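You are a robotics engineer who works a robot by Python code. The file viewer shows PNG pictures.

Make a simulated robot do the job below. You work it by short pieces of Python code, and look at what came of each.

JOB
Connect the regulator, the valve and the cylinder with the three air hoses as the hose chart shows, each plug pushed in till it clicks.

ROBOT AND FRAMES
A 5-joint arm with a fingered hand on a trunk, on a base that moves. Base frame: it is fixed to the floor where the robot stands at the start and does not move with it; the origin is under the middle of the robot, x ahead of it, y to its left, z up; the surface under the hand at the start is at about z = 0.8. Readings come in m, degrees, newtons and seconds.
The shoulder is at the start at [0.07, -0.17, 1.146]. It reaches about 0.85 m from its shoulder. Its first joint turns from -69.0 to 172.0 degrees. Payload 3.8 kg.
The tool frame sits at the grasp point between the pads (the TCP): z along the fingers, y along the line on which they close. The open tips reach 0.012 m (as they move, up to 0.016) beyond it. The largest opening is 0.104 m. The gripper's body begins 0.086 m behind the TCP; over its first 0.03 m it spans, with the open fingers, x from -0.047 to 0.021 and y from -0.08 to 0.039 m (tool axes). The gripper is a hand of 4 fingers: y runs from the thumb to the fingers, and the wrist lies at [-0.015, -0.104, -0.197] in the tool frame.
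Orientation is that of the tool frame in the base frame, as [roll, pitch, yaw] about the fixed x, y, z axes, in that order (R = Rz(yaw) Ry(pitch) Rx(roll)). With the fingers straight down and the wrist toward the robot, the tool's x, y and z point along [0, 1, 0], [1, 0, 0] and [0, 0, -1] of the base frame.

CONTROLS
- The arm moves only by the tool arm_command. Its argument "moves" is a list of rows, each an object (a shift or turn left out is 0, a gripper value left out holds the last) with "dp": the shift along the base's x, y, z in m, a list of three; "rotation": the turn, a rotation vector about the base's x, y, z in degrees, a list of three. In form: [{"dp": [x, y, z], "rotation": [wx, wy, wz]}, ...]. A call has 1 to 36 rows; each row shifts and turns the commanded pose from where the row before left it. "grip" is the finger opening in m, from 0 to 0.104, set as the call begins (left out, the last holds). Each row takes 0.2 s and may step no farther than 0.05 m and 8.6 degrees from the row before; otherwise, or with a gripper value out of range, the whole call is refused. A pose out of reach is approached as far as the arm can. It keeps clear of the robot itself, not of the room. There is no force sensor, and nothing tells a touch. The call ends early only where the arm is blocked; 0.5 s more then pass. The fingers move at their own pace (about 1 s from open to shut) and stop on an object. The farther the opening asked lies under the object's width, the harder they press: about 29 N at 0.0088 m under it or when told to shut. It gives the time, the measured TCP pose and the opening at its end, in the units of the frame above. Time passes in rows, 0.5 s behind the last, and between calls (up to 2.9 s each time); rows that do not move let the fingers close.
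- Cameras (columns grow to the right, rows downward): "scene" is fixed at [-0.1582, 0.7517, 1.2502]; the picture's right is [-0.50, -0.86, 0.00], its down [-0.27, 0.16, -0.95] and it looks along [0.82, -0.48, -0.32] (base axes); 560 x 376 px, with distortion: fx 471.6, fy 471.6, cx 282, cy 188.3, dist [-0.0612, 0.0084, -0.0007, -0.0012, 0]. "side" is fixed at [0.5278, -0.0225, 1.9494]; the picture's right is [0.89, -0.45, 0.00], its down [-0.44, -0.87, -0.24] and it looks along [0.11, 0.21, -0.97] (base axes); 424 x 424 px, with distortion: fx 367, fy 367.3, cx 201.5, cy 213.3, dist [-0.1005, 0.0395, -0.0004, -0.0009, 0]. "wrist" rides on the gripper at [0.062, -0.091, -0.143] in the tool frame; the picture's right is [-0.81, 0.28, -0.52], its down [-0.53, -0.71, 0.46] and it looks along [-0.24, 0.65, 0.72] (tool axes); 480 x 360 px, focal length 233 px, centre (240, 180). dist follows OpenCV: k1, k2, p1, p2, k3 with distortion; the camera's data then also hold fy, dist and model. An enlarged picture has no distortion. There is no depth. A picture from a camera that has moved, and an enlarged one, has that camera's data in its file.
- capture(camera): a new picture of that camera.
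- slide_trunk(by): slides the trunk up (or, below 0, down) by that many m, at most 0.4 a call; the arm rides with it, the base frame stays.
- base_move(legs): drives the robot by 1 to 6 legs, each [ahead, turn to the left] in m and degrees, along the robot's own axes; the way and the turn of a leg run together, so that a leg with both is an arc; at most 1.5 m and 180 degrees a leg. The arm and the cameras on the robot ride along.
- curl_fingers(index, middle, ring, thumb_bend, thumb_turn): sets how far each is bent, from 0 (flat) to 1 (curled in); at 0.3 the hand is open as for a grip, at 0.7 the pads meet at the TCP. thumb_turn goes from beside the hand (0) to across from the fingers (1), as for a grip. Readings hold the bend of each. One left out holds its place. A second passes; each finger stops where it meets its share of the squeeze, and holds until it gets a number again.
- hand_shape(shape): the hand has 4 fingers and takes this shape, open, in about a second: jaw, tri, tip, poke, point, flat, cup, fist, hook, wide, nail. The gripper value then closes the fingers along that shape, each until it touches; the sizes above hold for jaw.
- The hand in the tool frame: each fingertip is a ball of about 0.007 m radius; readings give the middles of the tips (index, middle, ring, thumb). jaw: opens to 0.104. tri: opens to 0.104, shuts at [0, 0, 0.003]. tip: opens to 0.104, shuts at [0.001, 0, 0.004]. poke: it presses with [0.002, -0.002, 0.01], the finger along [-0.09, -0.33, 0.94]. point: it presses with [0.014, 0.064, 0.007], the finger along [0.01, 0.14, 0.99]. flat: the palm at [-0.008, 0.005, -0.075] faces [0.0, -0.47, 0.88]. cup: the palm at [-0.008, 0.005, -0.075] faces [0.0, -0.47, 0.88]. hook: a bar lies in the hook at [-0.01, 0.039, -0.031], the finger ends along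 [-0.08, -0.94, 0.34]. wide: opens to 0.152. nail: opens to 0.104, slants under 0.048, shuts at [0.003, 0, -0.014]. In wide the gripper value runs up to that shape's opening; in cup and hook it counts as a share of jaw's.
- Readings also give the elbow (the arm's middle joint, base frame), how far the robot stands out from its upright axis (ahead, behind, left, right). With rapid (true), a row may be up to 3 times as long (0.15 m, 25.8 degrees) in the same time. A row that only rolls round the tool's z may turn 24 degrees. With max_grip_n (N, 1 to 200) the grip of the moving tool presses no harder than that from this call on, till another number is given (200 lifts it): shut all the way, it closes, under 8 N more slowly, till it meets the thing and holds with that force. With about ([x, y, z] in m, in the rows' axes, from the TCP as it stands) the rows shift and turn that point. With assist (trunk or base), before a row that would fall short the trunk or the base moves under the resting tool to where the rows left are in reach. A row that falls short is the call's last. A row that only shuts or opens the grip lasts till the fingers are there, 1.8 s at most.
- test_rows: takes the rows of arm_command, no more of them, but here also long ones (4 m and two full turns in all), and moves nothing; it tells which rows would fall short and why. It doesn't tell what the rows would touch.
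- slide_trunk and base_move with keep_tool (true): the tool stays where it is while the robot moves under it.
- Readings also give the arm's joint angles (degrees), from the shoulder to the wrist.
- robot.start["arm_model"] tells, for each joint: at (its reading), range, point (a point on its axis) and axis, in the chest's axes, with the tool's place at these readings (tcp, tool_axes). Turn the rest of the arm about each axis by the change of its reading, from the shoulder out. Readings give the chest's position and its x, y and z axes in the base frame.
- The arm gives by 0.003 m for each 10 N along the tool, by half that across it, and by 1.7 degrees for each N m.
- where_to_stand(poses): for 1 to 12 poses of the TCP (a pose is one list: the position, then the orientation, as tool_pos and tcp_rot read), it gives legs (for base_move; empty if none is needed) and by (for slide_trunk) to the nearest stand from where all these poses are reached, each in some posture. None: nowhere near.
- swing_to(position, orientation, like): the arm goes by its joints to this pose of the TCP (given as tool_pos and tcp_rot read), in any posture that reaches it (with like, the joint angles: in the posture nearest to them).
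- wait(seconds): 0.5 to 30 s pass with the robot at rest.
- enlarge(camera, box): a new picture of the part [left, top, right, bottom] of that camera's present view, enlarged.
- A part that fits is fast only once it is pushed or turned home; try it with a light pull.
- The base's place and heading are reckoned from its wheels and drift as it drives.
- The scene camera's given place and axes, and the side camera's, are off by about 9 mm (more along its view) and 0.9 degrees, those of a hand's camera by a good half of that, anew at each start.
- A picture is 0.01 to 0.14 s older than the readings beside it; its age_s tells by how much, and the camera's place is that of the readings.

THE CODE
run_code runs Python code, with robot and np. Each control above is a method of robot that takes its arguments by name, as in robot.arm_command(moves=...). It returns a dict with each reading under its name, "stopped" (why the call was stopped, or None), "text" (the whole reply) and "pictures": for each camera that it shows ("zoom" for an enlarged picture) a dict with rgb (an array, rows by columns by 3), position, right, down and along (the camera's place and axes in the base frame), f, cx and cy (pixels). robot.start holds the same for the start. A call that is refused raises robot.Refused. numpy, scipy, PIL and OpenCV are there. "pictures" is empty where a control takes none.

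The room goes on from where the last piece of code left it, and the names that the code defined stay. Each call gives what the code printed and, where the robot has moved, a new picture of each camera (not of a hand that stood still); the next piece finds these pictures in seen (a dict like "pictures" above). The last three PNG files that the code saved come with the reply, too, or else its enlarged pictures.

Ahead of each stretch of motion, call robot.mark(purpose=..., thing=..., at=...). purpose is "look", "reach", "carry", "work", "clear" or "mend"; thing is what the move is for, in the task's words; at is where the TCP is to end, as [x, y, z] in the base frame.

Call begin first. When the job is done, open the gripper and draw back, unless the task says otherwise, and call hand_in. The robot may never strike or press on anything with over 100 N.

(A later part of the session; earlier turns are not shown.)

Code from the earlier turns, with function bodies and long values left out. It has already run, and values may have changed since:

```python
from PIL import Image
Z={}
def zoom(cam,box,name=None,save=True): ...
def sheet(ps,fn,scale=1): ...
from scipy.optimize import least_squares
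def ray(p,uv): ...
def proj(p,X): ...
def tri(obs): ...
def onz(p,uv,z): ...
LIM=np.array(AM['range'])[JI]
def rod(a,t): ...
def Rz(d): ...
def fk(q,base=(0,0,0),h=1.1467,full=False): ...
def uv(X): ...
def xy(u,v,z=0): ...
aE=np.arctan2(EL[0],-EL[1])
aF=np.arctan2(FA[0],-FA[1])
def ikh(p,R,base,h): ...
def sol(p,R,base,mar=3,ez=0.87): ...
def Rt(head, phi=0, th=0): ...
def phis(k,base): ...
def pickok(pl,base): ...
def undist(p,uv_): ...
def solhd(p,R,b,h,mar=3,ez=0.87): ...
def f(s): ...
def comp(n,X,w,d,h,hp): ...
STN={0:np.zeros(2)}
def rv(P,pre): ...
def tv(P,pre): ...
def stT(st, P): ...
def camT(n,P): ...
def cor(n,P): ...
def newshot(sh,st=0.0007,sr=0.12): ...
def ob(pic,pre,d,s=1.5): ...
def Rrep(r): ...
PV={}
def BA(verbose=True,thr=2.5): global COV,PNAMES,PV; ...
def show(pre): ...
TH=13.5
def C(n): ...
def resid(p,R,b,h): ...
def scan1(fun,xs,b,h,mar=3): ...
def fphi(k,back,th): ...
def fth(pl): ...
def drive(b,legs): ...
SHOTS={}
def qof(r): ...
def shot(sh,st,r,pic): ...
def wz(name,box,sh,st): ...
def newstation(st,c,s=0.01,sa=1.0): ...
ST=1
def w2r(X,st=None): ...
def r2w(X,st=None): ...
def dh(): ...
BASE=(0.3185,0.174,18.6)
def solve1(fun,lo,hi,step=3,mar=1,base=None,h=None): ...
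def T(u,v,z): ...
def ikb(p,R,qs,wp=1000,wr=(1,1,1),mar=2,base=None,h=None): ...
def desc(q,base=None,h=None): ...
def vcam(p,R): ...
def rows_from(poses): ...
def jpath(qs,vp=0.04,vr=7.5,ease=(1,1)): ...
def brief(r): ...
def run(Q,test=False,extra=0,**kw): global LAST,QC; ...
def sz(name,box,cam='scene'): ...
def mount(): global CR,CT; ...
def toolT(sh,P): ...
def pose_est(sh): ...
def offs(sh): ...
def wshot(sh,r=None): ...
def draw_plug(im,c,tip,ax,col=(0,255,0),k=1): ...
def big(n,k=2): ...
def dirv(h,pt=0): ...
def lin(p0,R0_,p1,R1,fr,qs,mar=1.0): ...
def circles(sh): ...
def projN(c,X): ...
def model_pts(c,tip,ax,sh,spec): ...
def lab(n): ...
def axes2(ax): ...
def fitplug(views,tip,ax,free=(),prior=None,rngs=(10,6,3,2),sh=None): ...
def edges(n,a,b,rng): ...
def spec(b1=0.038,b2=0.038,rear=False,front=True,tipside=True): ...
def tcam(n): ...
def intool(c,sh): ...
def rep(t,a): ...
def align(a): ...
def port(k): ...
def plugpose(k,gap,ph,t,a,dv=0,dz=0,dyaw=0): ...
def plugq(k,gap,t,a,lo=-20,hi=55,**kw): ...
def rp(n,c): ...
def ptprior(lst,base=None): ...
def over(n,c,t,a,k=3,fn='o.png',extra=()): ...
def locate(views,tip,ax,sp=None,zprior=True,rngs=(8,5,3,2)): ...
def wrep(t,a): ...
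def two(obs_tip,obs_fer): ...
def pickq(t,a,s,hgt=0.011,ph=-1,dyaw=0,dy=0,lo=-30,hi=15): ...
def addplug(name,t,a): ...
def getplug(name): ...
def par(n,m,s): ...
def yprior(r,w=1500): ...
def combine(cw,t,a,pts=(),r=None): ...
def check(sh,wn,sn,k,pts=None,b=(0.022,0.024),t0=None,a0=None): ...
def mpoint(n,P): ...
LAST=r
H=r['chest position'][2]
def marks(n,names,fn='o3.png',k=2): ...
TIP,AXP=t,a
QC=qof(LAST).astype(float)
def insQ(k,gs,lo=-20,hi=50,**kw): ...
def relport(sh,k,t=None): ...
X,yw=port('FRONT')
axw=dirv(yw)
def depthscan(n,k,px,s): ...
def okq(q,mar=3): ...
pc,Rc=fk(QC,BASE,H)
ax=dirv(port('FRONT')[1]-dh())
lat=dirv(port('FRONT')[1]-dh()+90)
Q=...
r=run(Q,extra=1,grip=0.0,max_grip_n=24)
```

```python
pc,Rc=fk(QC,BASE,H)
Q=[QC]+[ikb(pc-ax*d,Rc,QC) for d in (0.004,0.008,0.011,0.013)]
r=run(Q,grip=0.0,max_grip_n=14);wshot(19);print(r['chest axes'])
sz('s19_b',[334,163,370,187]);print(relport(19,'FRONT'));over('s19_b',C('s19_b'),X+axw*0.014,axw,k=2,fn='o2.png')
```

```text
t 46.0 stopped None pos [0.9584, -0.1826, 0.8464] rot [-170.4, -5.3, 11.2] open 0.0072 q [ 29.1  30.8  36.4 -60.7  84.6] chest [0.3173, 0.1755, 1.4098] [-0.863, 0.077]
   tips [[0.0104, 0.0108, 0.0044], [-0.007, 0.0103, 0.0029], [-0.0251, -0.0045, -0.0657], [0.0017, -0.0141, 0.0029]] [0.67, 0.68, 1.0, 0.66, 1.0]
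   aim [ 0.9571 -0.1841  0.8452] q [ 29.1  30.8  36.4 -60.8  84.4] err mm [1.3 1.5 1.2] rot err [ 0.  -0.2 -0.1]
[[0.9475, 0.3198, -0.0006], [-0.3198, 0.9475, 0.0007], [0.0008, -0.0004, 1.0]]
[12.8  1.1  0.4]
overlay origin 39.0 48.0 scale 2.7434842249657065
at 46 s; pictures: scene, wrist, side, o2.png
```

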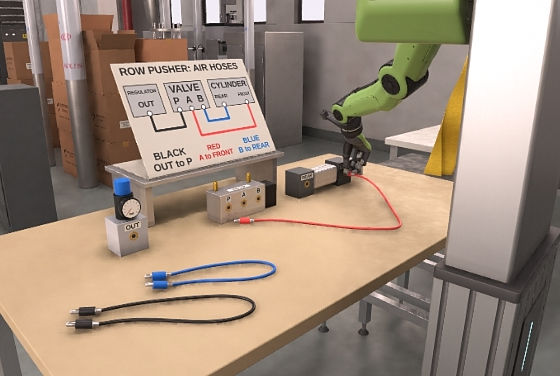

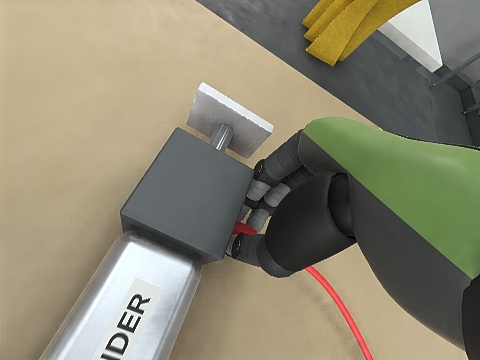

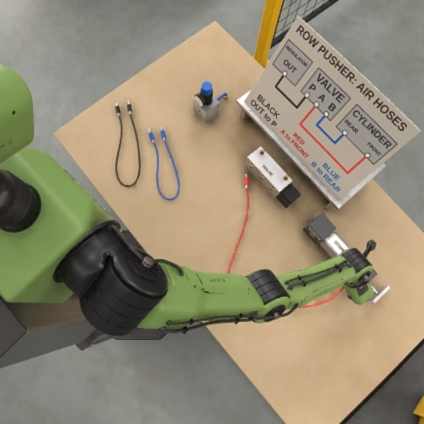

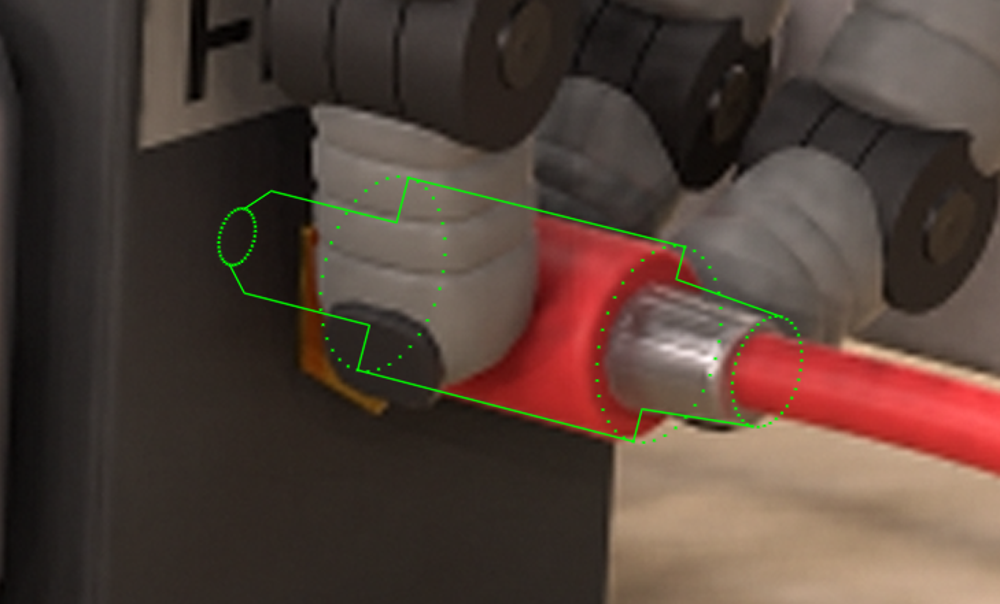

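```python
sz('s19_r1',[218,200,278,240]);sz('t19_r1',[220,150,280,210],'side');sheet([Z['s19_r1'],Z['t19_r1']],'o1.png',1.5)
```

```text
at 46 s; pictures: o1.png
```

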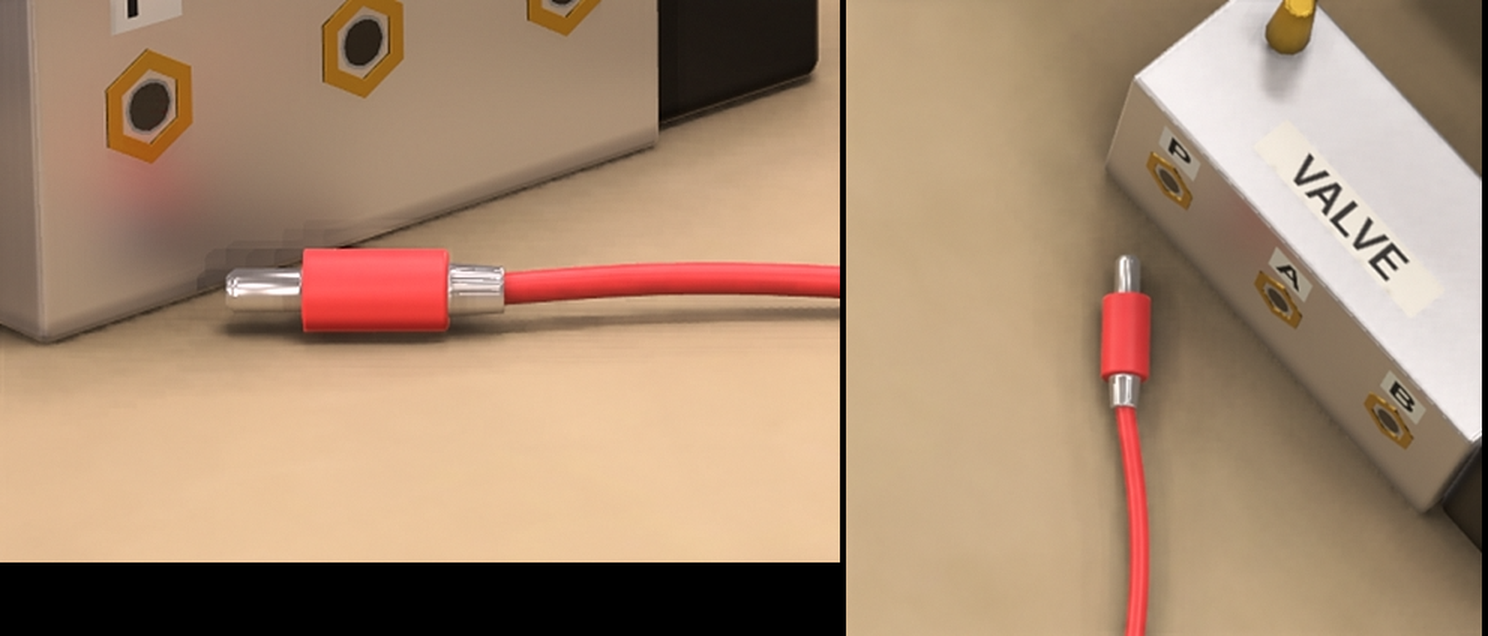

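```python
t1,a1=two([('s19_r1',(226/1.5,289/1.5)),('t19_r1',((1128-846)/1.5,255/1.5))],[('s19_r1',(504/1.5,289/1.5)),('t19_r1',((1125-846)/1.5,406/1.5))])
G=t1-a1*0.029;print(uv(G));hk=np.degrees(np.arctan2(a1[1],a1[0]))
HD=np.arange(-20,135,2.0)
def f2(s): return ' '.join(f'hd{d-TH:.0f} q{q.astype(int).tolist()}' for d,q,e in s)
for h in (1.409,1.37,1.33):
    print('h',h)
    for dy in (0,-10,-20):
        print('  pick dyaw',dy,' | '.join(f'th{th} '+f2(solhd(w2r(np.r_[G[:2],0.813]),Rt(hk+dy-dh(),0,th),BASE,h,1)) for th in (0,-5,-10)))
    print('  A',' | '.join(f'ph{ph} '+f2(solhd(w2r(mpoint('val:A',PV)-dirv(TH)*0.01),Rt(TH-dh(),ph,-8),BASE,h)) for ph in (-20,-10,0,10,20)))
```

```text
len 0.049814762127562064 miss [0.0002 0.0002] [0.0004 0.0004]
tip uvz [0.8933 0.0735 0.8084] head 47.5 pitch 0.3
[0.8737 0.0521 0.8082]
h 1.409
  pick dyaw 0 th0 hd62 q[-28, 37, 93, -79, 119] | th-5 hd66 q[-35, 39, 95, -74, 130] | th-10 hd76 q[-49, 43, 95, -66, 150]
  pick dyaw -10 th0 hd59 q[-22, 34, 90, -86, 120] | th-5 hd62 q[-28, 36, 93, -81, 129] | th-10 hd67 q[-35, 38, 94, -76, 141]
  pick dyaw -20 th0 hd57 q[-16, 31, 87, -91, 123] | th-5 hd59 q[-21, 33, 90, -88, 131] | th-10 hd63 q[-27, 35, 92, -84, 140]
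  A ph-20 hd66 q[-10, 34, 72, -110, 148] | ph-10 hd58 q[-8, 33, 79, -106, 145] | ph0 hd50 q[-5, 30, 83, -102, 139] | ph10 hd41 q[0, 25, 85, -97, 132] | ph20 hd31 q[5, 18, 83, -92, 123]
h 1.37
  pick dyaw 0 th0 hd57 q[-26, 38, 101, -86, 114] | th-5 hd59 q[-32, 40, 103, -81, 123] | th-10 hd64 q[-41, 45, 104, -75, 137]
  pick dyaw -10 th0 hd56 q[-20, 35, 99, -93, 117] | th-5 hd57 q[-25, 37, 101, -89, 124] | th-10 hd61 q[-32, 40, 103, -84, 135]
  pick dyaw -20 th0 hd54 q[-15, 33, 95, -99, 120] | th-5 hd56 q[-20, 34, 98, -95, 127] | th-10 hd58 q[-26, 36, 100, -91, 136]
  A ph-20  | ph-10  | ph0 hd48 q[-4, 31, 91, -109, 137] | ph10 hd39 q[1, 26, 92, -104, 130] | ph20 hd29 q[6, 18, 90, -99, 121]
h 1.33
  pick dyaw 0 th0 hd53 q[-22, 38, 108, -94, 108] | th-5 hd54 q[-27, 41, 110, -89, 116] | th-10 hd56 q[-34, 44, 112, -83, 127]
  pick dyaw -10 th0 hd52 q[-18, 36, 106, -100, 112] | th-5 hd53 q[-22, 38, 108, -96, 119] | th-10 hd55 q[-28, 41, 110, -91, 128]
  pick dyaw -20 th0 hd51 q[-13, 33, 103, -106, 117] | th-5 hd52 q[-17, 35, 105, -102, 123] | th-10 hd54 q[-23, 37, 108, -98, 131]
  A ph-20  | ph-10  | ph0  | ph10 hd38 q[3, 26, 98, -112, 128] | ph20 hd28 q[8, 18, 97, -107, 119]
at 46 s; pictures: none, as the robot has not moved
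```

```python
def onx(c,px,x):
    o,d=ray(c,px);return o+d*(x-o[0])/d[0]
print('DIP',onx(tcam('w11_a'),(257,50),0.0165),'closed',onx(tcam('w12_a'),(269,40),0.018))
Image.fromarray(big('W11',4)[500:1000,800:1400]).save('o1.png')
print('PIP',onx(tcam('W11'),(262,160),0.0205),'closed',onx(tcam('W12'),(261,171),0.0205))
print(desc(qof(SHOTS[11]['r']),h=1.419))
```

```text
DIP [ 0.0165  0.0318 -0.0083] closed [ 0.018   0.0184 -0.0117]
PIP [ 0.0205  0.0328 -0.0368] closed [ 0.0205  0.0192 -0.0404]
q [  -1.7   18.9   78.2 -109.6  153.8] uvz [ 0.6554 -0.246   0.8119] head -62.2 th -3.5 phi -0.5
at 46 s; pictures: o1.png
```

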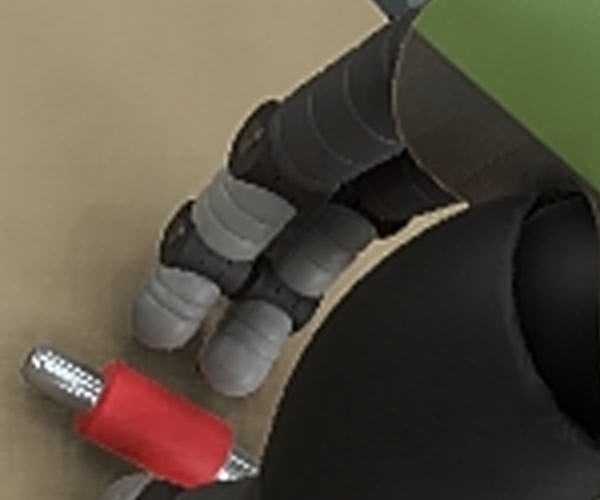

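```python
B2=(BASE[0],BASE[1],59.5+TH)
hk1=np.degrees(np.arctan2(a1[1],a1[0]))-22
ppre=w2r(np.r_[(t1-a1*0.028)[:2],0.89])-dirv(TH)*0.025
s=solve1(lambda th:(ppre,Rt(hk1-dh(),0,th)),-30,15,base=B2);qpre=s[0][1];print(desc(qpre,base=B2));print(desc(qpre))
pc,Rc=fk(QC,BASE,H)
q1=ikb(pc-ax*0.002,Rc,QC);q2=ikb(pc-ax*0.015+[0,0,0.028],Rc,QC)
Qa=jpath([q1,q2,qpre],vp=0.04,vr=7.5)
Q=[QC,QC,QC]+list(Qa)
for q in Q: print(desc(q))
robot.mark(purpose='clear',thing='red hose plug in FRONT',at=[float(v) for v in fk(qpre,BASE,H)[0]])
r=run(Q,grip=0.027)
sz('s20_b',[325,155,385,195]);over('s20_b',C('s20_b'),X+axw*0.014,axw,k=2,fn='o2.png')
```

```text
q [-32.8  39.3 112.5 -96.7 146.2] uvz [0.8495 0.0524 0.8901] head 25.5 th -14.5 phi 0.0
q [-32.8  39.3 112.5 -96.7 146.2] uvz [ 0.6026 -0.3341  0.8901] head -28.9 th -14.5 phi 0.0
q [ 29.1  30.8  36.4 -60.8  84.4] uvz [ 0.8909 -0.3941  0.8452] head -1.8 th -5.1 phi 9.6
q [ 29.1  30.8  36.4 -60.8  84.4] uvz [ 0.8909 -0.3941  0.8452] head -1.8 th -5.1 phi 9.6
q [ 29.1  30.8  36.4 -60.8  84.4] uvz [ 0.8909 -0.3941  0.8452] head -1.8 th -5.1 phi 9.6
q [ 28.4  30.9  37.5 -61.3  84.6] uvz [ 0.8889 -0.3941  0.8452] head -1.8 th -5.0 phi 9.4
q [ 25.7  31.6  44.3 -66.2  85.5] uvz [ 0.8854 -0.3951  0.8587] head -1.9 th -4.5 phi 8.2
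q [ 18.9  33.1  57.5 -74.1  88.7] uvz [ 0.8666 -0.393   0.8765] head -2.4 th -4.1 phi 5.7
q [  8.7  34.9  73.4 -81.4  95.3] uvz [ 0.8307 -0.3818  0.8895] head -3.5 th -5.0 phi 2.8
q [ -0.   36.3  85.9 -86.7 102.5] uvz [ 0.7955 -0.3657  0.8991] head -5.1 th -6.6 phi 1.2
q [ -7.8  37.4  95.8 -90.7 110.2] uvz [ 0.7594 -0.3498  0.9048] head -7.6 th -8.4 phi 0.6
q [-15.   38.3 103.3 -93.5 118.7] uvz [ 0.7217 -0.337   0.9065] head -11.3 th -10.2 phi 0.5
q [-21.6  38.9 108.6 -95.4 127.7] uvz [ 0.6826 -0.3295  0.9042] head -16.2 th -11.8 phi 0.7
q [-27.5  39.2 111.6 -96.4 136.9] uvz [ 0.6432 -0.3286  0.8985] head -22.2 th -13.2 phi 0.6
q [-31.2  39.3 112.4 -96.7 143.2] uvz [ 0.616  -0.3316  0.8931] head -26.7 th -14.1 phi 0.3
q [-32.8  39.3 112.5 -96.7 146.2] uvz [ 0.6026 -0.3341  0.8901] head -28.9 th -14.5 phi 0.0
t 49.8 stopped None pos [0.6612, -0.1909, 0.89] rot [-179.8, -14.9, -15.7] open 0.0255 q [-33.2  39.6 112.5 -96.1 146.7] chest [0.3167, 0.1758, 1.4099] [-0.863, 0.077]
   tips [[0.0086, 0.0216, 0.0037], [-0.0087, 0.0196, 0.0028], [-0.0253, -0.0072, -0.0559], [0.0002, -0.0214, 0.0035]] [0.59, 0.6, 0.95, 0.61, 1.0]
   aim [ 0.6627 -0.1909  0.8901] q [-32.8  39.3 112.5 -96.7 146.2] err mm [-1.5  0.  -0.1] rot err [ 0.1 -0.4  0.2]
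overlay origin 105.5 103.0 scale 4.535147392290249
at 50 s; pictures: scene, wrist, side, o2.png
```

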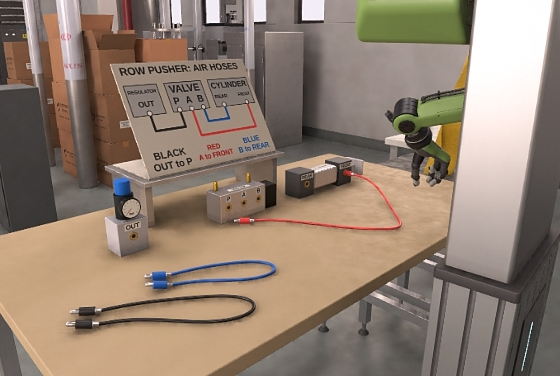

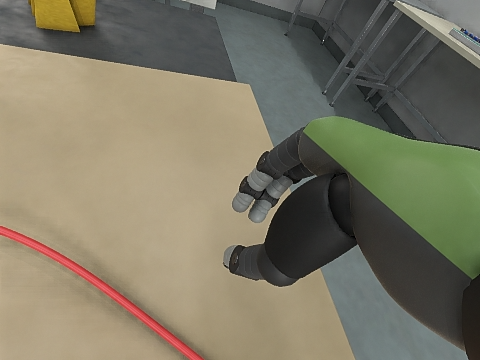

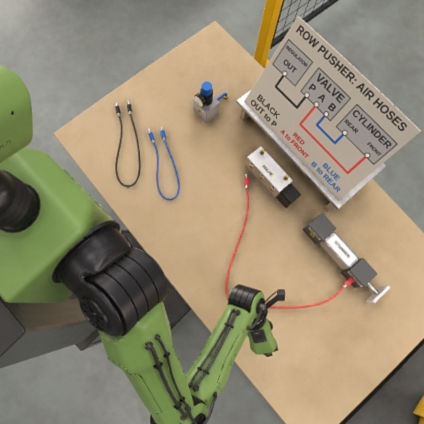

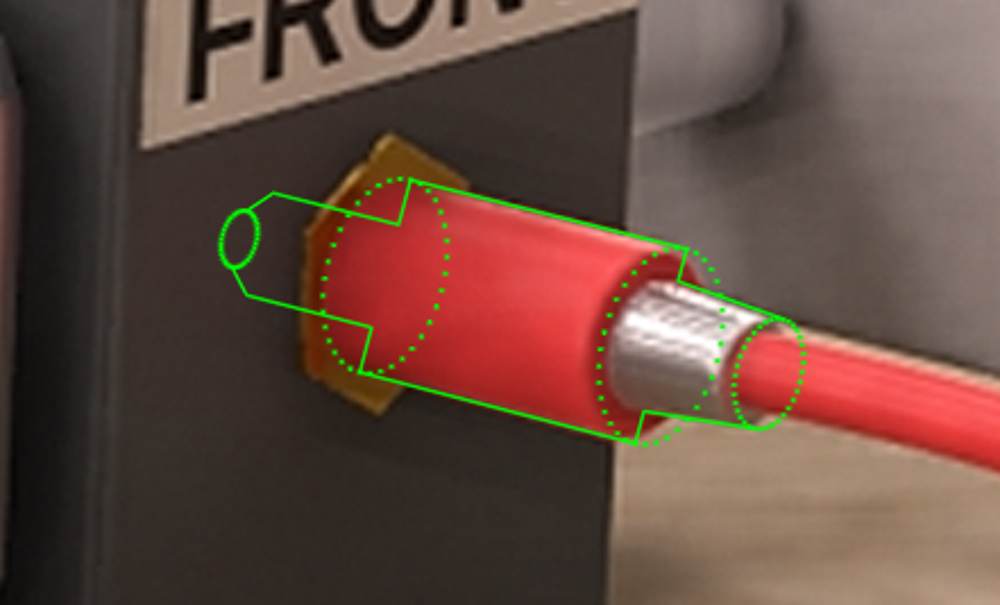

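```python
robot.mark(purpose='mend',thing='dropped red hose plug',at=[float(v) for v in w2r(np.r_[(t1-a1*0.028)[:2],0.813])])
def afterbase(r,st):
    global ST,BASE,H,QC,LAST
    LAST=r;brief(r);print(r['robot x, y, heading'],r['chest axes'])
    ca=np.array(r['chest axes']);cp=r['chest position']
    BASE=(cp[0],cp[1],float(np.degrees(np.arctan2(ca[0,1],ca[0,0]))));H=cp[2]
    old=stT(ST,PV);c=np.r_[cp[:2],0];d=old[0]@c+old[1]-c;a0=dh()
    STN[st]=np.array(cp[:2]);par(f'st{st}_x',d[0],0.006);par(f'st{st}_y',d[1],0.006);par(f'st{st}_a',a0,1.0);ST=st
    QC=qof(r).astype(float);print('BASE',BASE,H,'FK-read',(fk(QC,BASE,H)[0]-r['tool_pos'])*1000)
r=robot.base_move(legs=[[0,B2[2]-BASE[2]]]);afterbase(r,2);wshot(21)
Image.fromarray(big('W21')).save('o1.png')
```

```text
t 52.8 stopped None pos [0.8163, 0.2362, 0.8907] rot [-179.9, -14.7, 37.8] open 0.0255 q [-32.9  39.4 112.3 -96.3 146.3] chest [0.3172, 0.1758, 1.4099] [-0.862, 0.078]
   tips [[0.0086, 0.0216, 0.0037], [-0.0087, 0.0196, 0.0028], [-0.0253, -0.0072, -0.0559], [0.0002, -0.0214, 0.0035]] [0.59, 0.6, 0.95, 0.61, 1.0]
[0.3197, 0.1739, 72.3] [[0.305, 0.9524, 0.0002], [-0.9524, 0.305, 0.0003], [0.0002, -0.0002, 1.0]]
BASE (0.3172, 0.1758, 72.24266873624715) 1.4099 FK-read [-0.2737  0.2816 -0.7742]
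at 53 s; pictures: scene, wrist, side, o1.png
```

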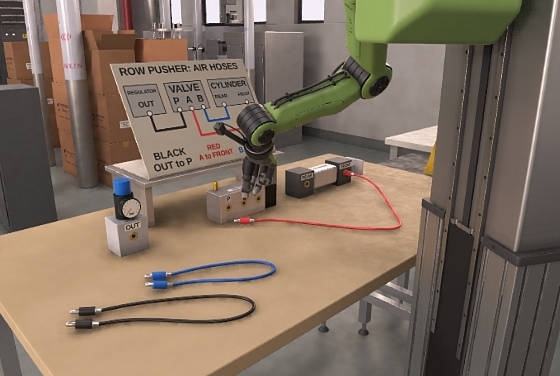

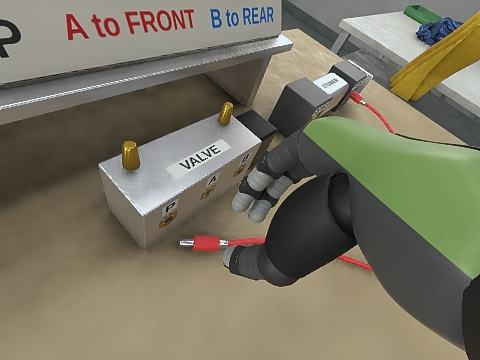

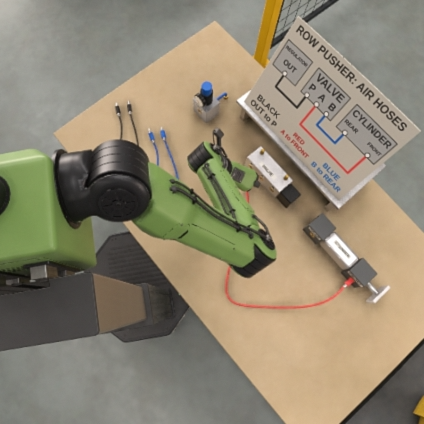

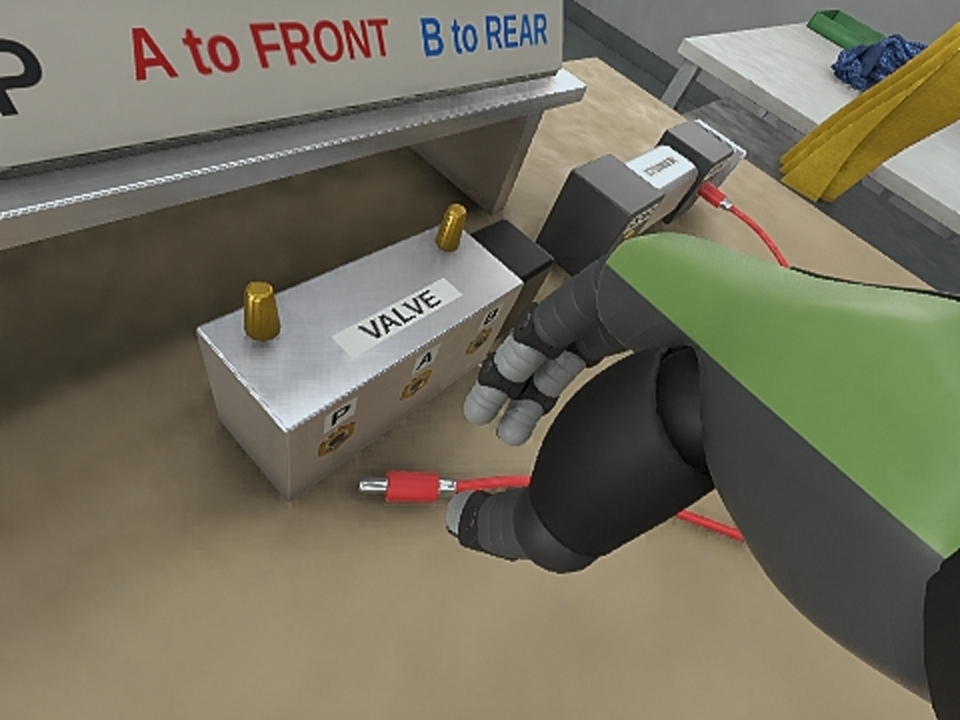

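```python
wz('w21_a',[140,178,240,253],21,2);wz('w21_b',[190,105,290,205],21,2);wz('w21_c',[265,50,385,140],21,2)
sz('s21_a',[215,165,290,215])
sheet([Z['w21_a'],Z['w21_b']],'o1.png',1.5);sheet([Z['w21_c'],Z['s21_a']],'o2.png',1.5)
```

```text
at 53 s; pictures: o1.png, o2.png
```

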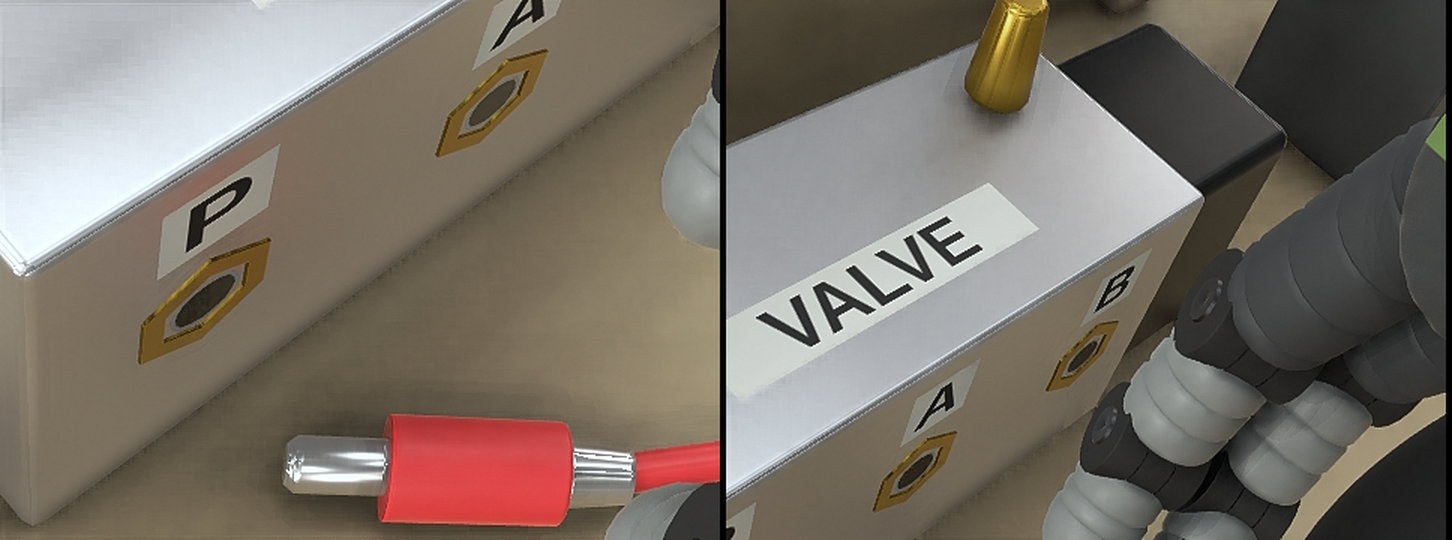

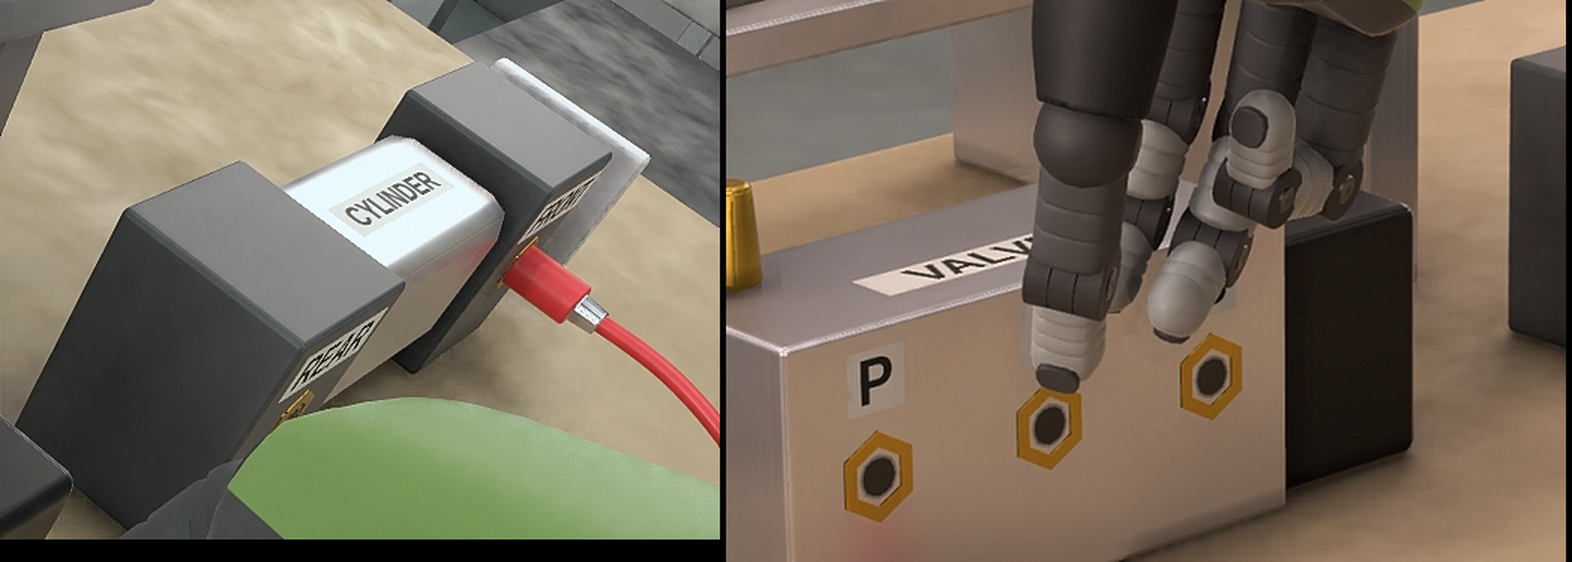

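```python
def obs(pic,pre,d,s,k=1.5,x0=0): ob(pic,pre,{n:((v[0]-x0+.5)/k-.5,(v[1]+.5)/k-.5) for n,v in d.items()},s)
obs('w21_a','val:',dict(P=(204,302),A=(492,104)),1.0);obs('w21_a','val:',dict(tfl=(22,275),bfl=(34,525)),3)
obs('w21_b','val:',dict(B=(1082,357)),1.0,x0=726);obs('w21_b','val:',dict(tfr=(1203,197)),2.5,x0=726)
obs('w21_c','cyl:',{'R:tbl':(126,211),'R:tbr':(242,161),'R:tfl':(303,348),'R:tfr':(405,284),'F:tbl':(408,93),'F:tfl':(552,194),'F:tfr':(611,154),'F:bfl':(413,374)},2.5)
obs('s21_a','val:',dict(P=(879,476),A=(1049,425),B=(1211,376)),1,x0=726)
obs('s21_a','tl:21:',dict(m=(1177,305),t=(1067,352)),2.5,x0=726)
addplug('r1b',t1,a1)
obs('s19_r1','fr:r1b',dict(tip=(226,289),fer=(504,289)),1.5);obs('t19_r1','fr:r1b',dict(tip=(1128,255),fer=(1125,406)),1.5,x0=846);obs('w21_a','fr:r1b',dict(tip=(285,464),fer=(632,476)),2)
BA();show(['st2','sh21','z0']);t1,a1=getplug('r1b');print(offs(21));OFF=offs(21)[0]
FING=[((0.0086,0.0216,0.0037),0.007),((0.0095,0.032,-0.008),0.008),((0.011,0.037,-0.032),0.009),((-0.0087,0.037,-0.004),0.008),((-0.009,0.05,-0.026),0.009),((0.015,0.03,-0.06),0.01)]
def faceclr(q,k='A'):
    p,R=fk(q,BASE,H);X,yw=port(k);return [round(float(-(Rz(-yw)@(r2w(p+OFF+R@np.array(c))-X))[0]-r_)*1000,1) for c,r_ in FING]
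for dyaw in(-18,-22,-26):
    q=pickq(t1,a1,0.028,dyaw=dyaw,hgt=0.0112,ph=-0.5,dy=0.0);print(dyaw,desc(q),faceclr(q))
```

```text
cost 122.75279786621321 n 390
st2_x=-0.0000(0.0016) st2_y=0.0050(0.0020) st2_a=1.5261(0.1846)
sh21_t0=0.0000(0.0007) sh21_r0=-0.0328(0.0908) sh21_t1=0.0000(0.0007) sh21_r1=-0.0472(0.1102) sh21_t2=0.0004(0.0005) sh21_r2=0.0176(0.1177)
z0=0.8016(0.0005)
tip uvz [0.8932 0.0731 0.8084] head 47.1 pitch -0.0
(array([-0.0006, -0.0005,  0.0002]), array([ 0.0243, -0.0611,  0.0601]))
-18 q [-21.5  33.4  89.7 -87.3 129.8] uvz [0.875  0.0526 0.8127] head 29.1 th -4.1 phi -0.5 [9.1, 3.0, -0.1, 16.2, 10.6, 0.7]
-22 q [-21.   33.   89.4 -88.3 133.8] uvz [0.8749 0.0527 0.8127] head 25.1 th -5.9 phi -0.5 [10.2, 5.1, 3.0, 19.0, 14.9, 4.1]
-26 q [-20.4  32.6  88.9 -89.4 137.6] uvz [0.8749 0.0526 0.8127] head 21.2 th -7.6 phi -0.5 [11.2, 7.1, 5.9, 21.6, 19.0, 7.3]
at 53 s; pictures: none, as the robot has not moved
```

```python
qg=pickq(t1,a1,0.0278,dyaw=-21,hgt=0.0113,ph=-0.5,dy=0.0003);pg,Rg=fk(qg,BASE,H);bk=-dirv(TH-dh())
Qa=jpath([QC,ikb(pg+[0,0,0.035]+bk*0.004,Rg,qg),ikb(pg+[0,0,0.016]+bk*0.0005,Rg,qg)],vp=0.022,vr=6,ease=(1,0))
Q=list(Qa)+[ikb(pg+[0,0,dz],Rg,qg) for dz in (0.007,0.002,0)]
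for q in Q: print(desc(q),faceclr(q)[:3])
r=run(Q);wshot(22)
wz('w22_a',[170,160,310,265],22,2);sz('s22_a',[218,195,278,235]);sheet([Z['w22_a'],Z['s22_a']],'o1.png',1.5)
def inhand_table(sh,n,t,a,b=(0.037,0.03),rear=(-60,60)):
    p_,R_=toolT(sh,PV);tt=R_.T@(t-p_);aa=R_.T@a;rep(tt,aa)
    tt,aa,_=fitplug([(n,tcam(n),spec(*b,rear=rear))],tt,aa,prior=lambda t_,a_,s:[((p_+R_@(t_-a_*0.027))[2]-(t-a*0.027)[2])*3000,((R_@a_)[2]-a[2])*300]);rep(tt,aa);print('body rear x',(tt-aa*0.04)[0],'TCP height',p_[2]-PV['z0']);return tt,aa
t,a=inhand_table(22,'w22_a',t1,a1,b=(0.03,0.024),rear=(10,70))
```

```text
q [-32.9  39.4 112.3 -96.3 146.3] uvz [0.8512 0.0576 0.8899] head 25.9 th -14.7 phi 0.1 [33.4, 29.7, 30.6]
q [-31.7  38.9 110.6 -96.3 144.5] uvz [0.8548 0.0577 0.8853] head 26.3 th -13.6 phi -0.5 [29.7, 25.8, 26.5]
q [-29.2  38.  107.1 -96.1 140.9] uvz [0.8612 0.0577 0.8757] head 27.0 th -11.4 phi -1.4 [23.2, 18.9, 18.8]
q [-26.1  36.7 102.  -95.4 136.7] uvz [0.8681 0.0562 0.8606] head 27.4 th -8.5 phi -2.2 [16.3, 11.5, 10.5]
q [-23.8  35.4  97.2 -94.3 134.5] uvz [0.8714 0.052  0.845 ] head 26.7 th -6.3 phi -2.6 [13.2, 8.2, 6.5]
q [-22.5  34.3  93.2 -90.9 133.6] uvz [0.8746 0.0526 0.8287] head 26.5 th -6.1 phi -1.5 [10.1, 4.9, 2.9]
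q [-21.8  33.7  91.1 -89.2 133.2] uvz [0.8751 0.0526 0.8197] head 26.3 th -5.8 phi -1.0 [9.6, 4.3, 2.1]
q [-21.4  33.3  89.9 -88.3 132.9] uvz [0.8752 0.0525 0.8148] head 26.2 th -5.6 phi -0.6 [9.6, 4.3, 2.0]
q [-21.2  33.2  89.5 -87.9 132.8] uvz [0.8752 0.0525 0.8128] head 26.1 th -5.6 phi -0.5 [9.6, 4.3, 1.9]
t 54.8 stopped None pos [0.8418, 0.237, 0.8137] rot [179.5, -5.6, 38.1] open 0.0255 q [-21.2  33.2  89.5 -88.  132.8] chest [0.3172, 0.1761, 1.4099] [-0.862, 0.078]
   tips [[0.0086, 0.0216, 0.0037], [-0.0087, 0.0196, 0.0028], [-0.0253, -0.0072, -0.0559], [0.0002, -0.0214, 0.0035]] [0.59, 0.6, 0.95, 0.61, 1.0]
   aim [0.8406 0.2365 0.8128] q [-21.2  33.2  89.5 -87.9 132.8] err mm [1.2 0.5 0.9] rot err [ 0. -0. -0.]
tip in tool mm [ 23.86 -11.36   6.92] axis [ 0.9292 -0.3587  0.0893] yaw -21.1 pitch(z) 5.1 at x=0: [ 0.   -2.15  4.63]
median res px 0.19
tip in tool mm [ 26.07 -11.08   6.88] axis [ 0.9314 -0.3526  0.0899] yaw -20.7 pitch(z) 5.2 at x=0: [ 0.   -1.21  4.36]
body rear x -0.01118864497082174 TCP height 0.011457786505566392
at 55 s; pictures: scene, wrist, side, o1.png, fit.png
```

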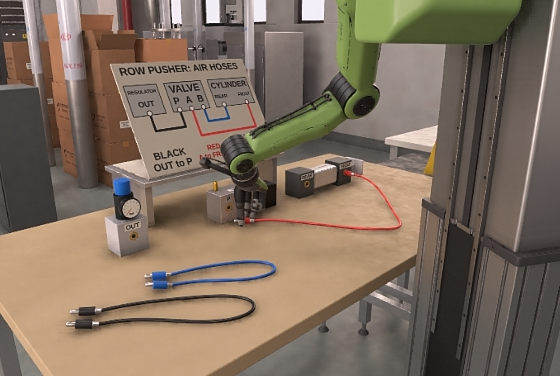

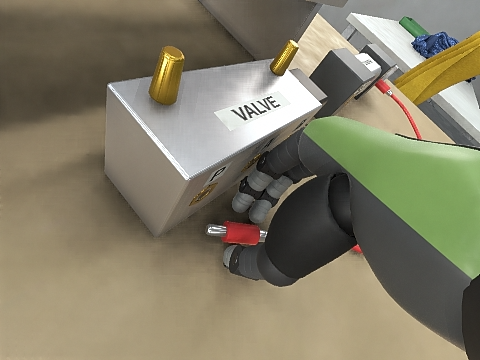

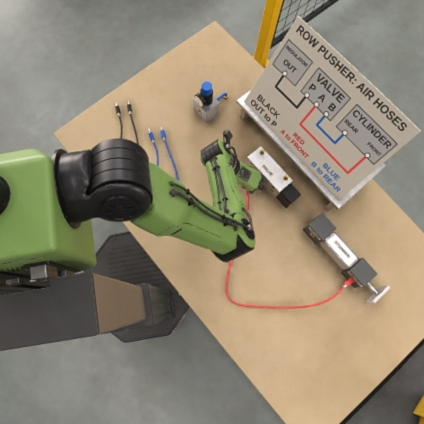

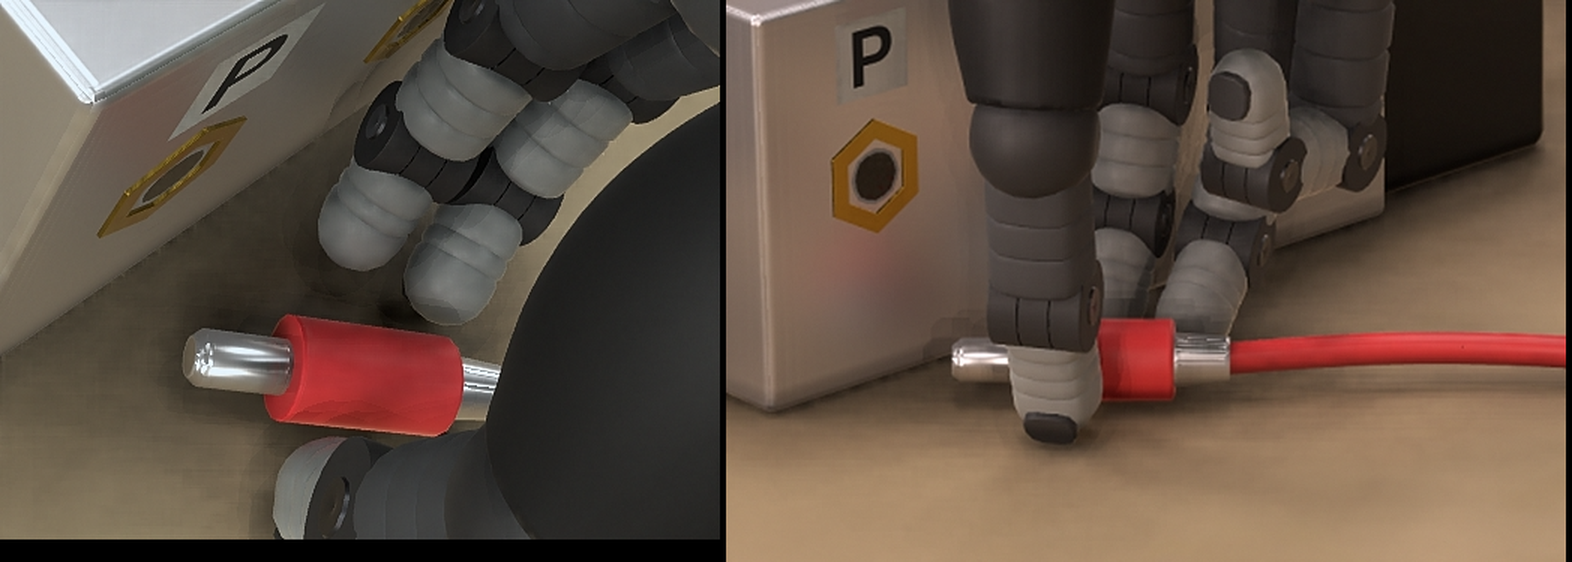

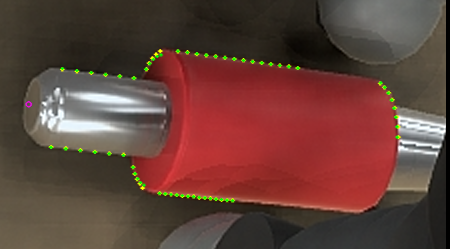

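```python
r=robot.arm_command(moves=[dict(dp=[0,0,0])]*3,grip=0.0,max_grip_n=12);LAST=r;brief(r);wshot(23)
wz('w23_a',[190,185,280,252.5],23,2);sz('s23_a',[218,195,278,235]);sheet([Z['w23_a'],Z['s23_a']],'o1.png',1.5)
```

```text
t 56.3 stopped None pos [0.8418, 0.2368, 0.8138] rot [179.5, -5.6, 38.1] open 0.0076 q [-21.2  33.3  89.5 -87.9 132.8] chest [0.3169, 0.176, 1.4099] [-0.862, 0.078]
   tips [[0.0089, 0.0089, 0.0039], [-0.0084, 0.0138, 0.0041], [-0.0245, -0.0065, -0.0597], [-0.0005, -0.0144, 0.0034]] [0.68, 0.65, 0.98, 0.66, 1.0]
at 56 s; pictures: scene, wrist, side, o1.png
```

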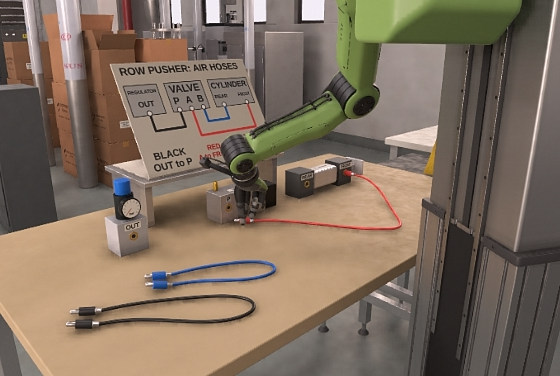

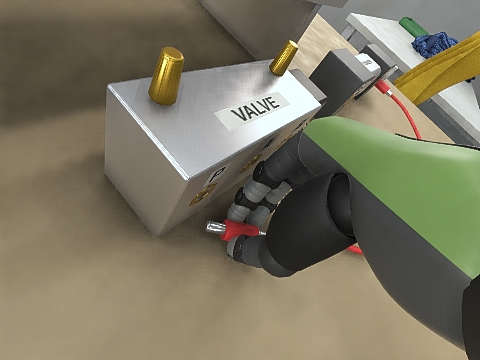

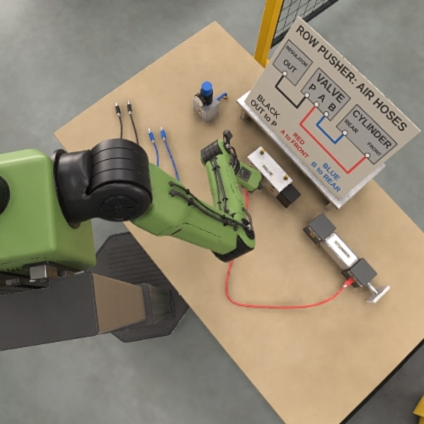

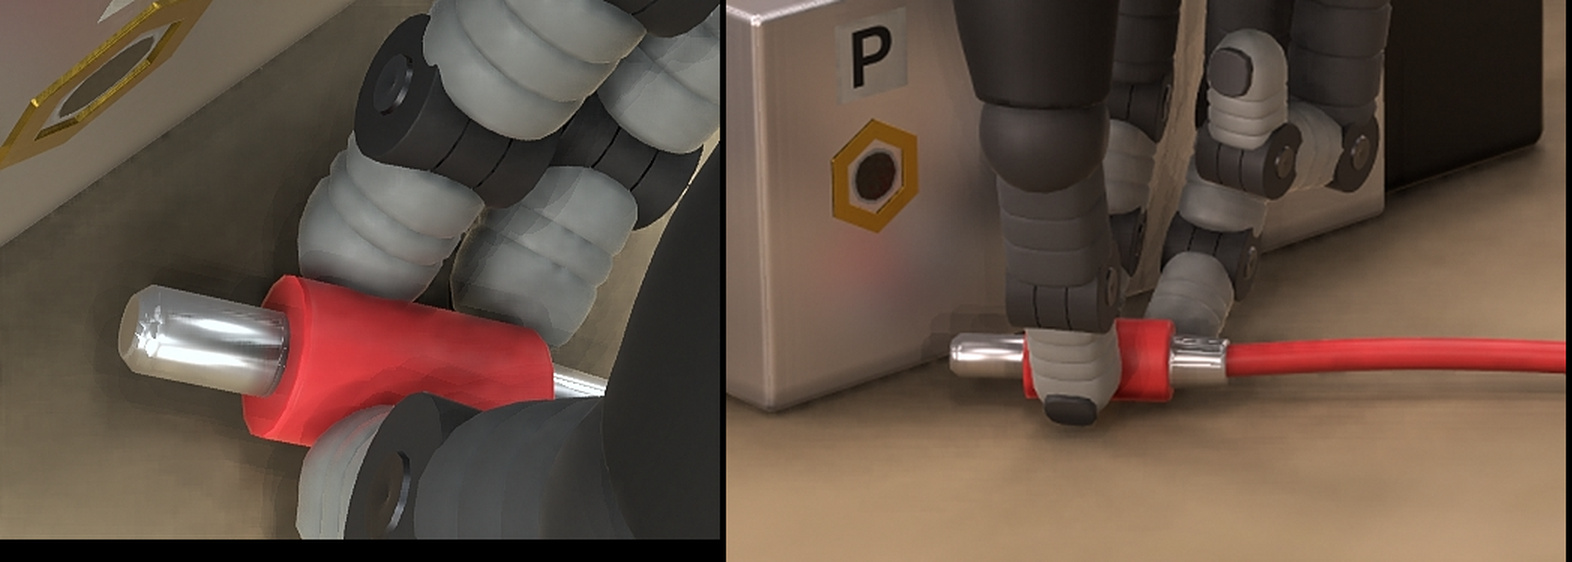

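```python
a0=Rz(-14)@np.array([1,0,0.09]);a0/=np.linalg.norm(a0);t0=np.array([0,-0.0012,0.0044])+a0*0.029
t,a,_=fitplug([('w23_a',tcam('w23_a'),spec(0.024,0.024,rear=(10,70)))],t0,a0,prior=yprior(LAST),rngs=(14,10,6,3,2));rep(t,a)
TIP,AXP=t,a;OFF=offs(23)[0]*0.5+OFF*0.5;print(OFF)
for g in (0.025,0.003,-0.014,-0.026):
    q=plugq('A',g,TIP,AXP,lo=-35);c=vcam(*fk(q,BASE,H));print(g,desc(q),uv(r2w(c['position'])),[rp(n,c) for n in('val:P','val:A','val:tfl','val:tfr')])
```

```text
median res px 0.35
tip in tool mm [27.34 -7.76  9.43] axis [ 0.9555 -0.2436  0.1665] yaw -14.3 pitch(z) 9.6 at x=0: [ 0.   -0.79  4.67]
[ 0.0002 -0.0004  0.0003]
Traceback (most recent call last):
  File "code75", line 5, in <module>
    q=plugq('A',g,TIP,AXP,lo=-35);c=vcam(*fk(q,BASE,H));print(g,desc(q),uv(r2w(c['position'])),[rp(n,c) for n in('val:P','val:A','val:tfl','val:tfr')])
                                          ~~^^^^^^^^^^
  File "code10", line 14, in fk
    Ri=rod(AX[i],np.radians(q[i]-q0[i])); t=t+R@(PT[i]-Ri@PT[i]); R=R@Ri
                            ~^^^
TypeError: 'NoneType' object is not subscriptable
at 56 s; pictures: fit.png
```

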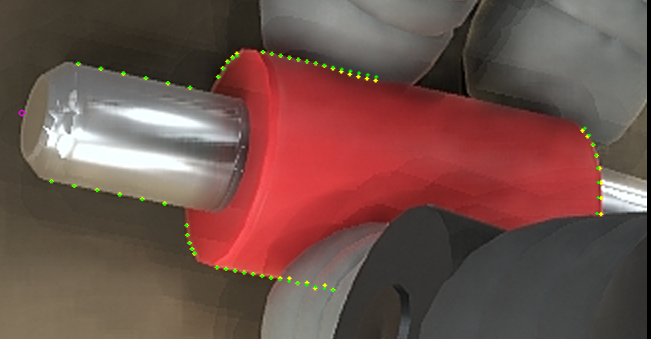

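```python
cs=intool(C('s23_a'),23)
t,a=combine(tcam('w23_a'),t,a,[(cs,0.0003,((950-726)/1.5,354/1.5),1.5),(cs,0.05,((1227-726)/1.5,359/1.5),1.5)],LAST);rep(t,a);TIP,AXP=t,a
for h in (H,1.44):
  for d in (0,-5,-10,-15,-20,-30):
    b=(BASE[0],BASE[1],BASE[2]+d)
    for g in (0.025,-0.024):
        s=solve1(lambda ph:plugpose('A',g,ph,TIP,AXP),-35,45,mar=-15,base=b,h=h);print(round(h,2),d,g,[desc(x[1],base=b,h=h) for x in s])
```

```text
res [ 0.2  0.3 -1.8  0.6 -0.7 -1.6  1.8 -3.5  0.7  1.   0.9]
tip in tool mm [26.93 -7.66  9.27] axis [ 0.9569 -0.2646  0.1196] yaw -15.5 pitch(z) 6.9 at x=0: [ 0.   -0.21  5.91]
1.41 0 0.025 ['q [  -5.7   28.9   75.  -118.2  158.3] uvz [0.8544 0.0293 0.8457] head -12.5 th -11.5 phi -17.7']
1.41 0 -0.024 ['q [   0.8   31.6   64.3 -112.7  154. ] uvz [0.9034 0.0293 0.8457] head -12.6 th -11.3 phi -17.0']
1.41 -5 0.025 ['q [  -4.7   27.6   79.7 -116.2  155.2] uvz [0.8544 0.0287 0.8459] head -13.8 th -9.9 phi -10.8']
1.41 -5 -0.024 ['q [   2.2   30.1   69.  -111.3  151.1] uvz [0.9034 0.0286 0.8459] head -13.8 th -9.8 phi -10.5']
1.41 -10 0.025 ['q [  -3.3   26.    83.1 -113.7  151.7] uvz [0.8544 0.028  0.8459] head -14.8 th -8.3 phi -4.4']
1.41 -10 -0.024 ['q [   3.9   28.2   72.3 -109.4  147.7] uvz [0.9034 0.028  0.846 ] head -14.8 th -8.3 phi -4.4']
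1.41 -15 0.025 ['q [  -1.6   23.9   85.3 -111.2  147.7] uvz [0.8544 0.0274 0.8459] head -15.6 th -6.7 phi 1.6']
1.41 -15 -0.024 ['q [   5.9   25.9   74.4 -107.2  144. ] uvz [0.9034 0.0274 0.8459] head -15.5 th -6.7 phi 1.5']
1.41 -20 0.025 ['q [   0.4   21.5   86.4 -108.6  143.4] uvz [0.8544 0.0268 0.8459] head -16.1 th -5.1 phi 7.2']
1.41 -20 -0.024 ['q [   8.2   23.1   75.4 -104.9  140.1] uvz [0.9034 0.0268 0.8459] head -16.1 th -5.2 phi 7.0']
1.41 -30 0.025 ['q [   4.9   15.7   86.1 -103.8  134.3] uvz [0.8544 0.0258 0.8456] head -16.8 th -2.2 phi 17.2']
1.41 -30 -0.024 ['q [  13.2   16.8   74.5 -100.3  131.7] uvz [0.9034 0.0258 0.8456] head -16.8 th -2.2 phi 16.9']
1.44 0 0.025 ['q [  -4.5   27.4   68.8 -111.3  158.7] uvz [0.8544 0.0291 0.8458] head -12.9 th -11.0 phi -15.3']
1.44 0 -0.024 ['q [   2.6   30.2   57.4 -105.4  154.3] uvz [0.9035 0.029  0.8458] head -13.1 th -10.8 phi -14.5']
1.44 -5 0.025 ['q [  -3.8   26.3   73.6 -109.3  155.5] uvz [0.8544 0.0284 0.8459] head -14.1 th -9.4 phi -8.8']
1.44 -5 -0.024 ['q [   3.6   28.7   62.2 -104.2  151.4] uvz [0.9034 0.0284 0.8459] head -14.2 th -9.3 phi -8.4']
1.44 -10 0.025 ['q [  -2.6   24.7   77.  -107.   151.9] uvz [0.8544 0.0278 0.8459] head -15.0 th -7.8 phi -2.6']
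1.44 -10 -0.024 ['q [   5.    26.8   65.6 -102.5  148. ] uvz [0.9034 0.0278 0.846 ] head -15.0 th -7.8 phi -2.6']
1.44 -15 0.025 ['q [  -1.    22.8   79.2 -104.6  147.9] uvz [0.8544 0.0272 0.8459] head -15.7 th -6.3 phi 3.1']
1.44 -15 -0.024 ['q [   6.9   24.6   67.7 -100.4  144.2] uvz [0.9034 0.0272 0.8459] head -15.7 th -6.3 phi 3.0']
1.44 -20 0.025 ['q [   0.9   20.4   80.2 -102.1  143.6] uvz [0.8544 0.0267 0.8458] head -16.2 th -4.7 phi 8.5']
1.44 -20 -0.024 ['q [  9.1  22.1  68.6 -98.2 140.2] uvz [0.9034 0.0267 0.8459] head -16.2 th -4.8 phi 8.3']
1.44 -30 0.025 ['q [  5.4  14.9  79.7 -97.4 134.4] uvz [0.8544 0.0257 0.8456] head -16.8 th -1.9 phi 18.0']
1.44 -30 -0.024 ['q [ 14.   16.1  67.4 -93.6 131.8] uvz [0.9034 0.0257 0.8456] head -16.8 th -2.0 phi 17.8']
at 56 s; pictures: none, as the robot has not moved
```

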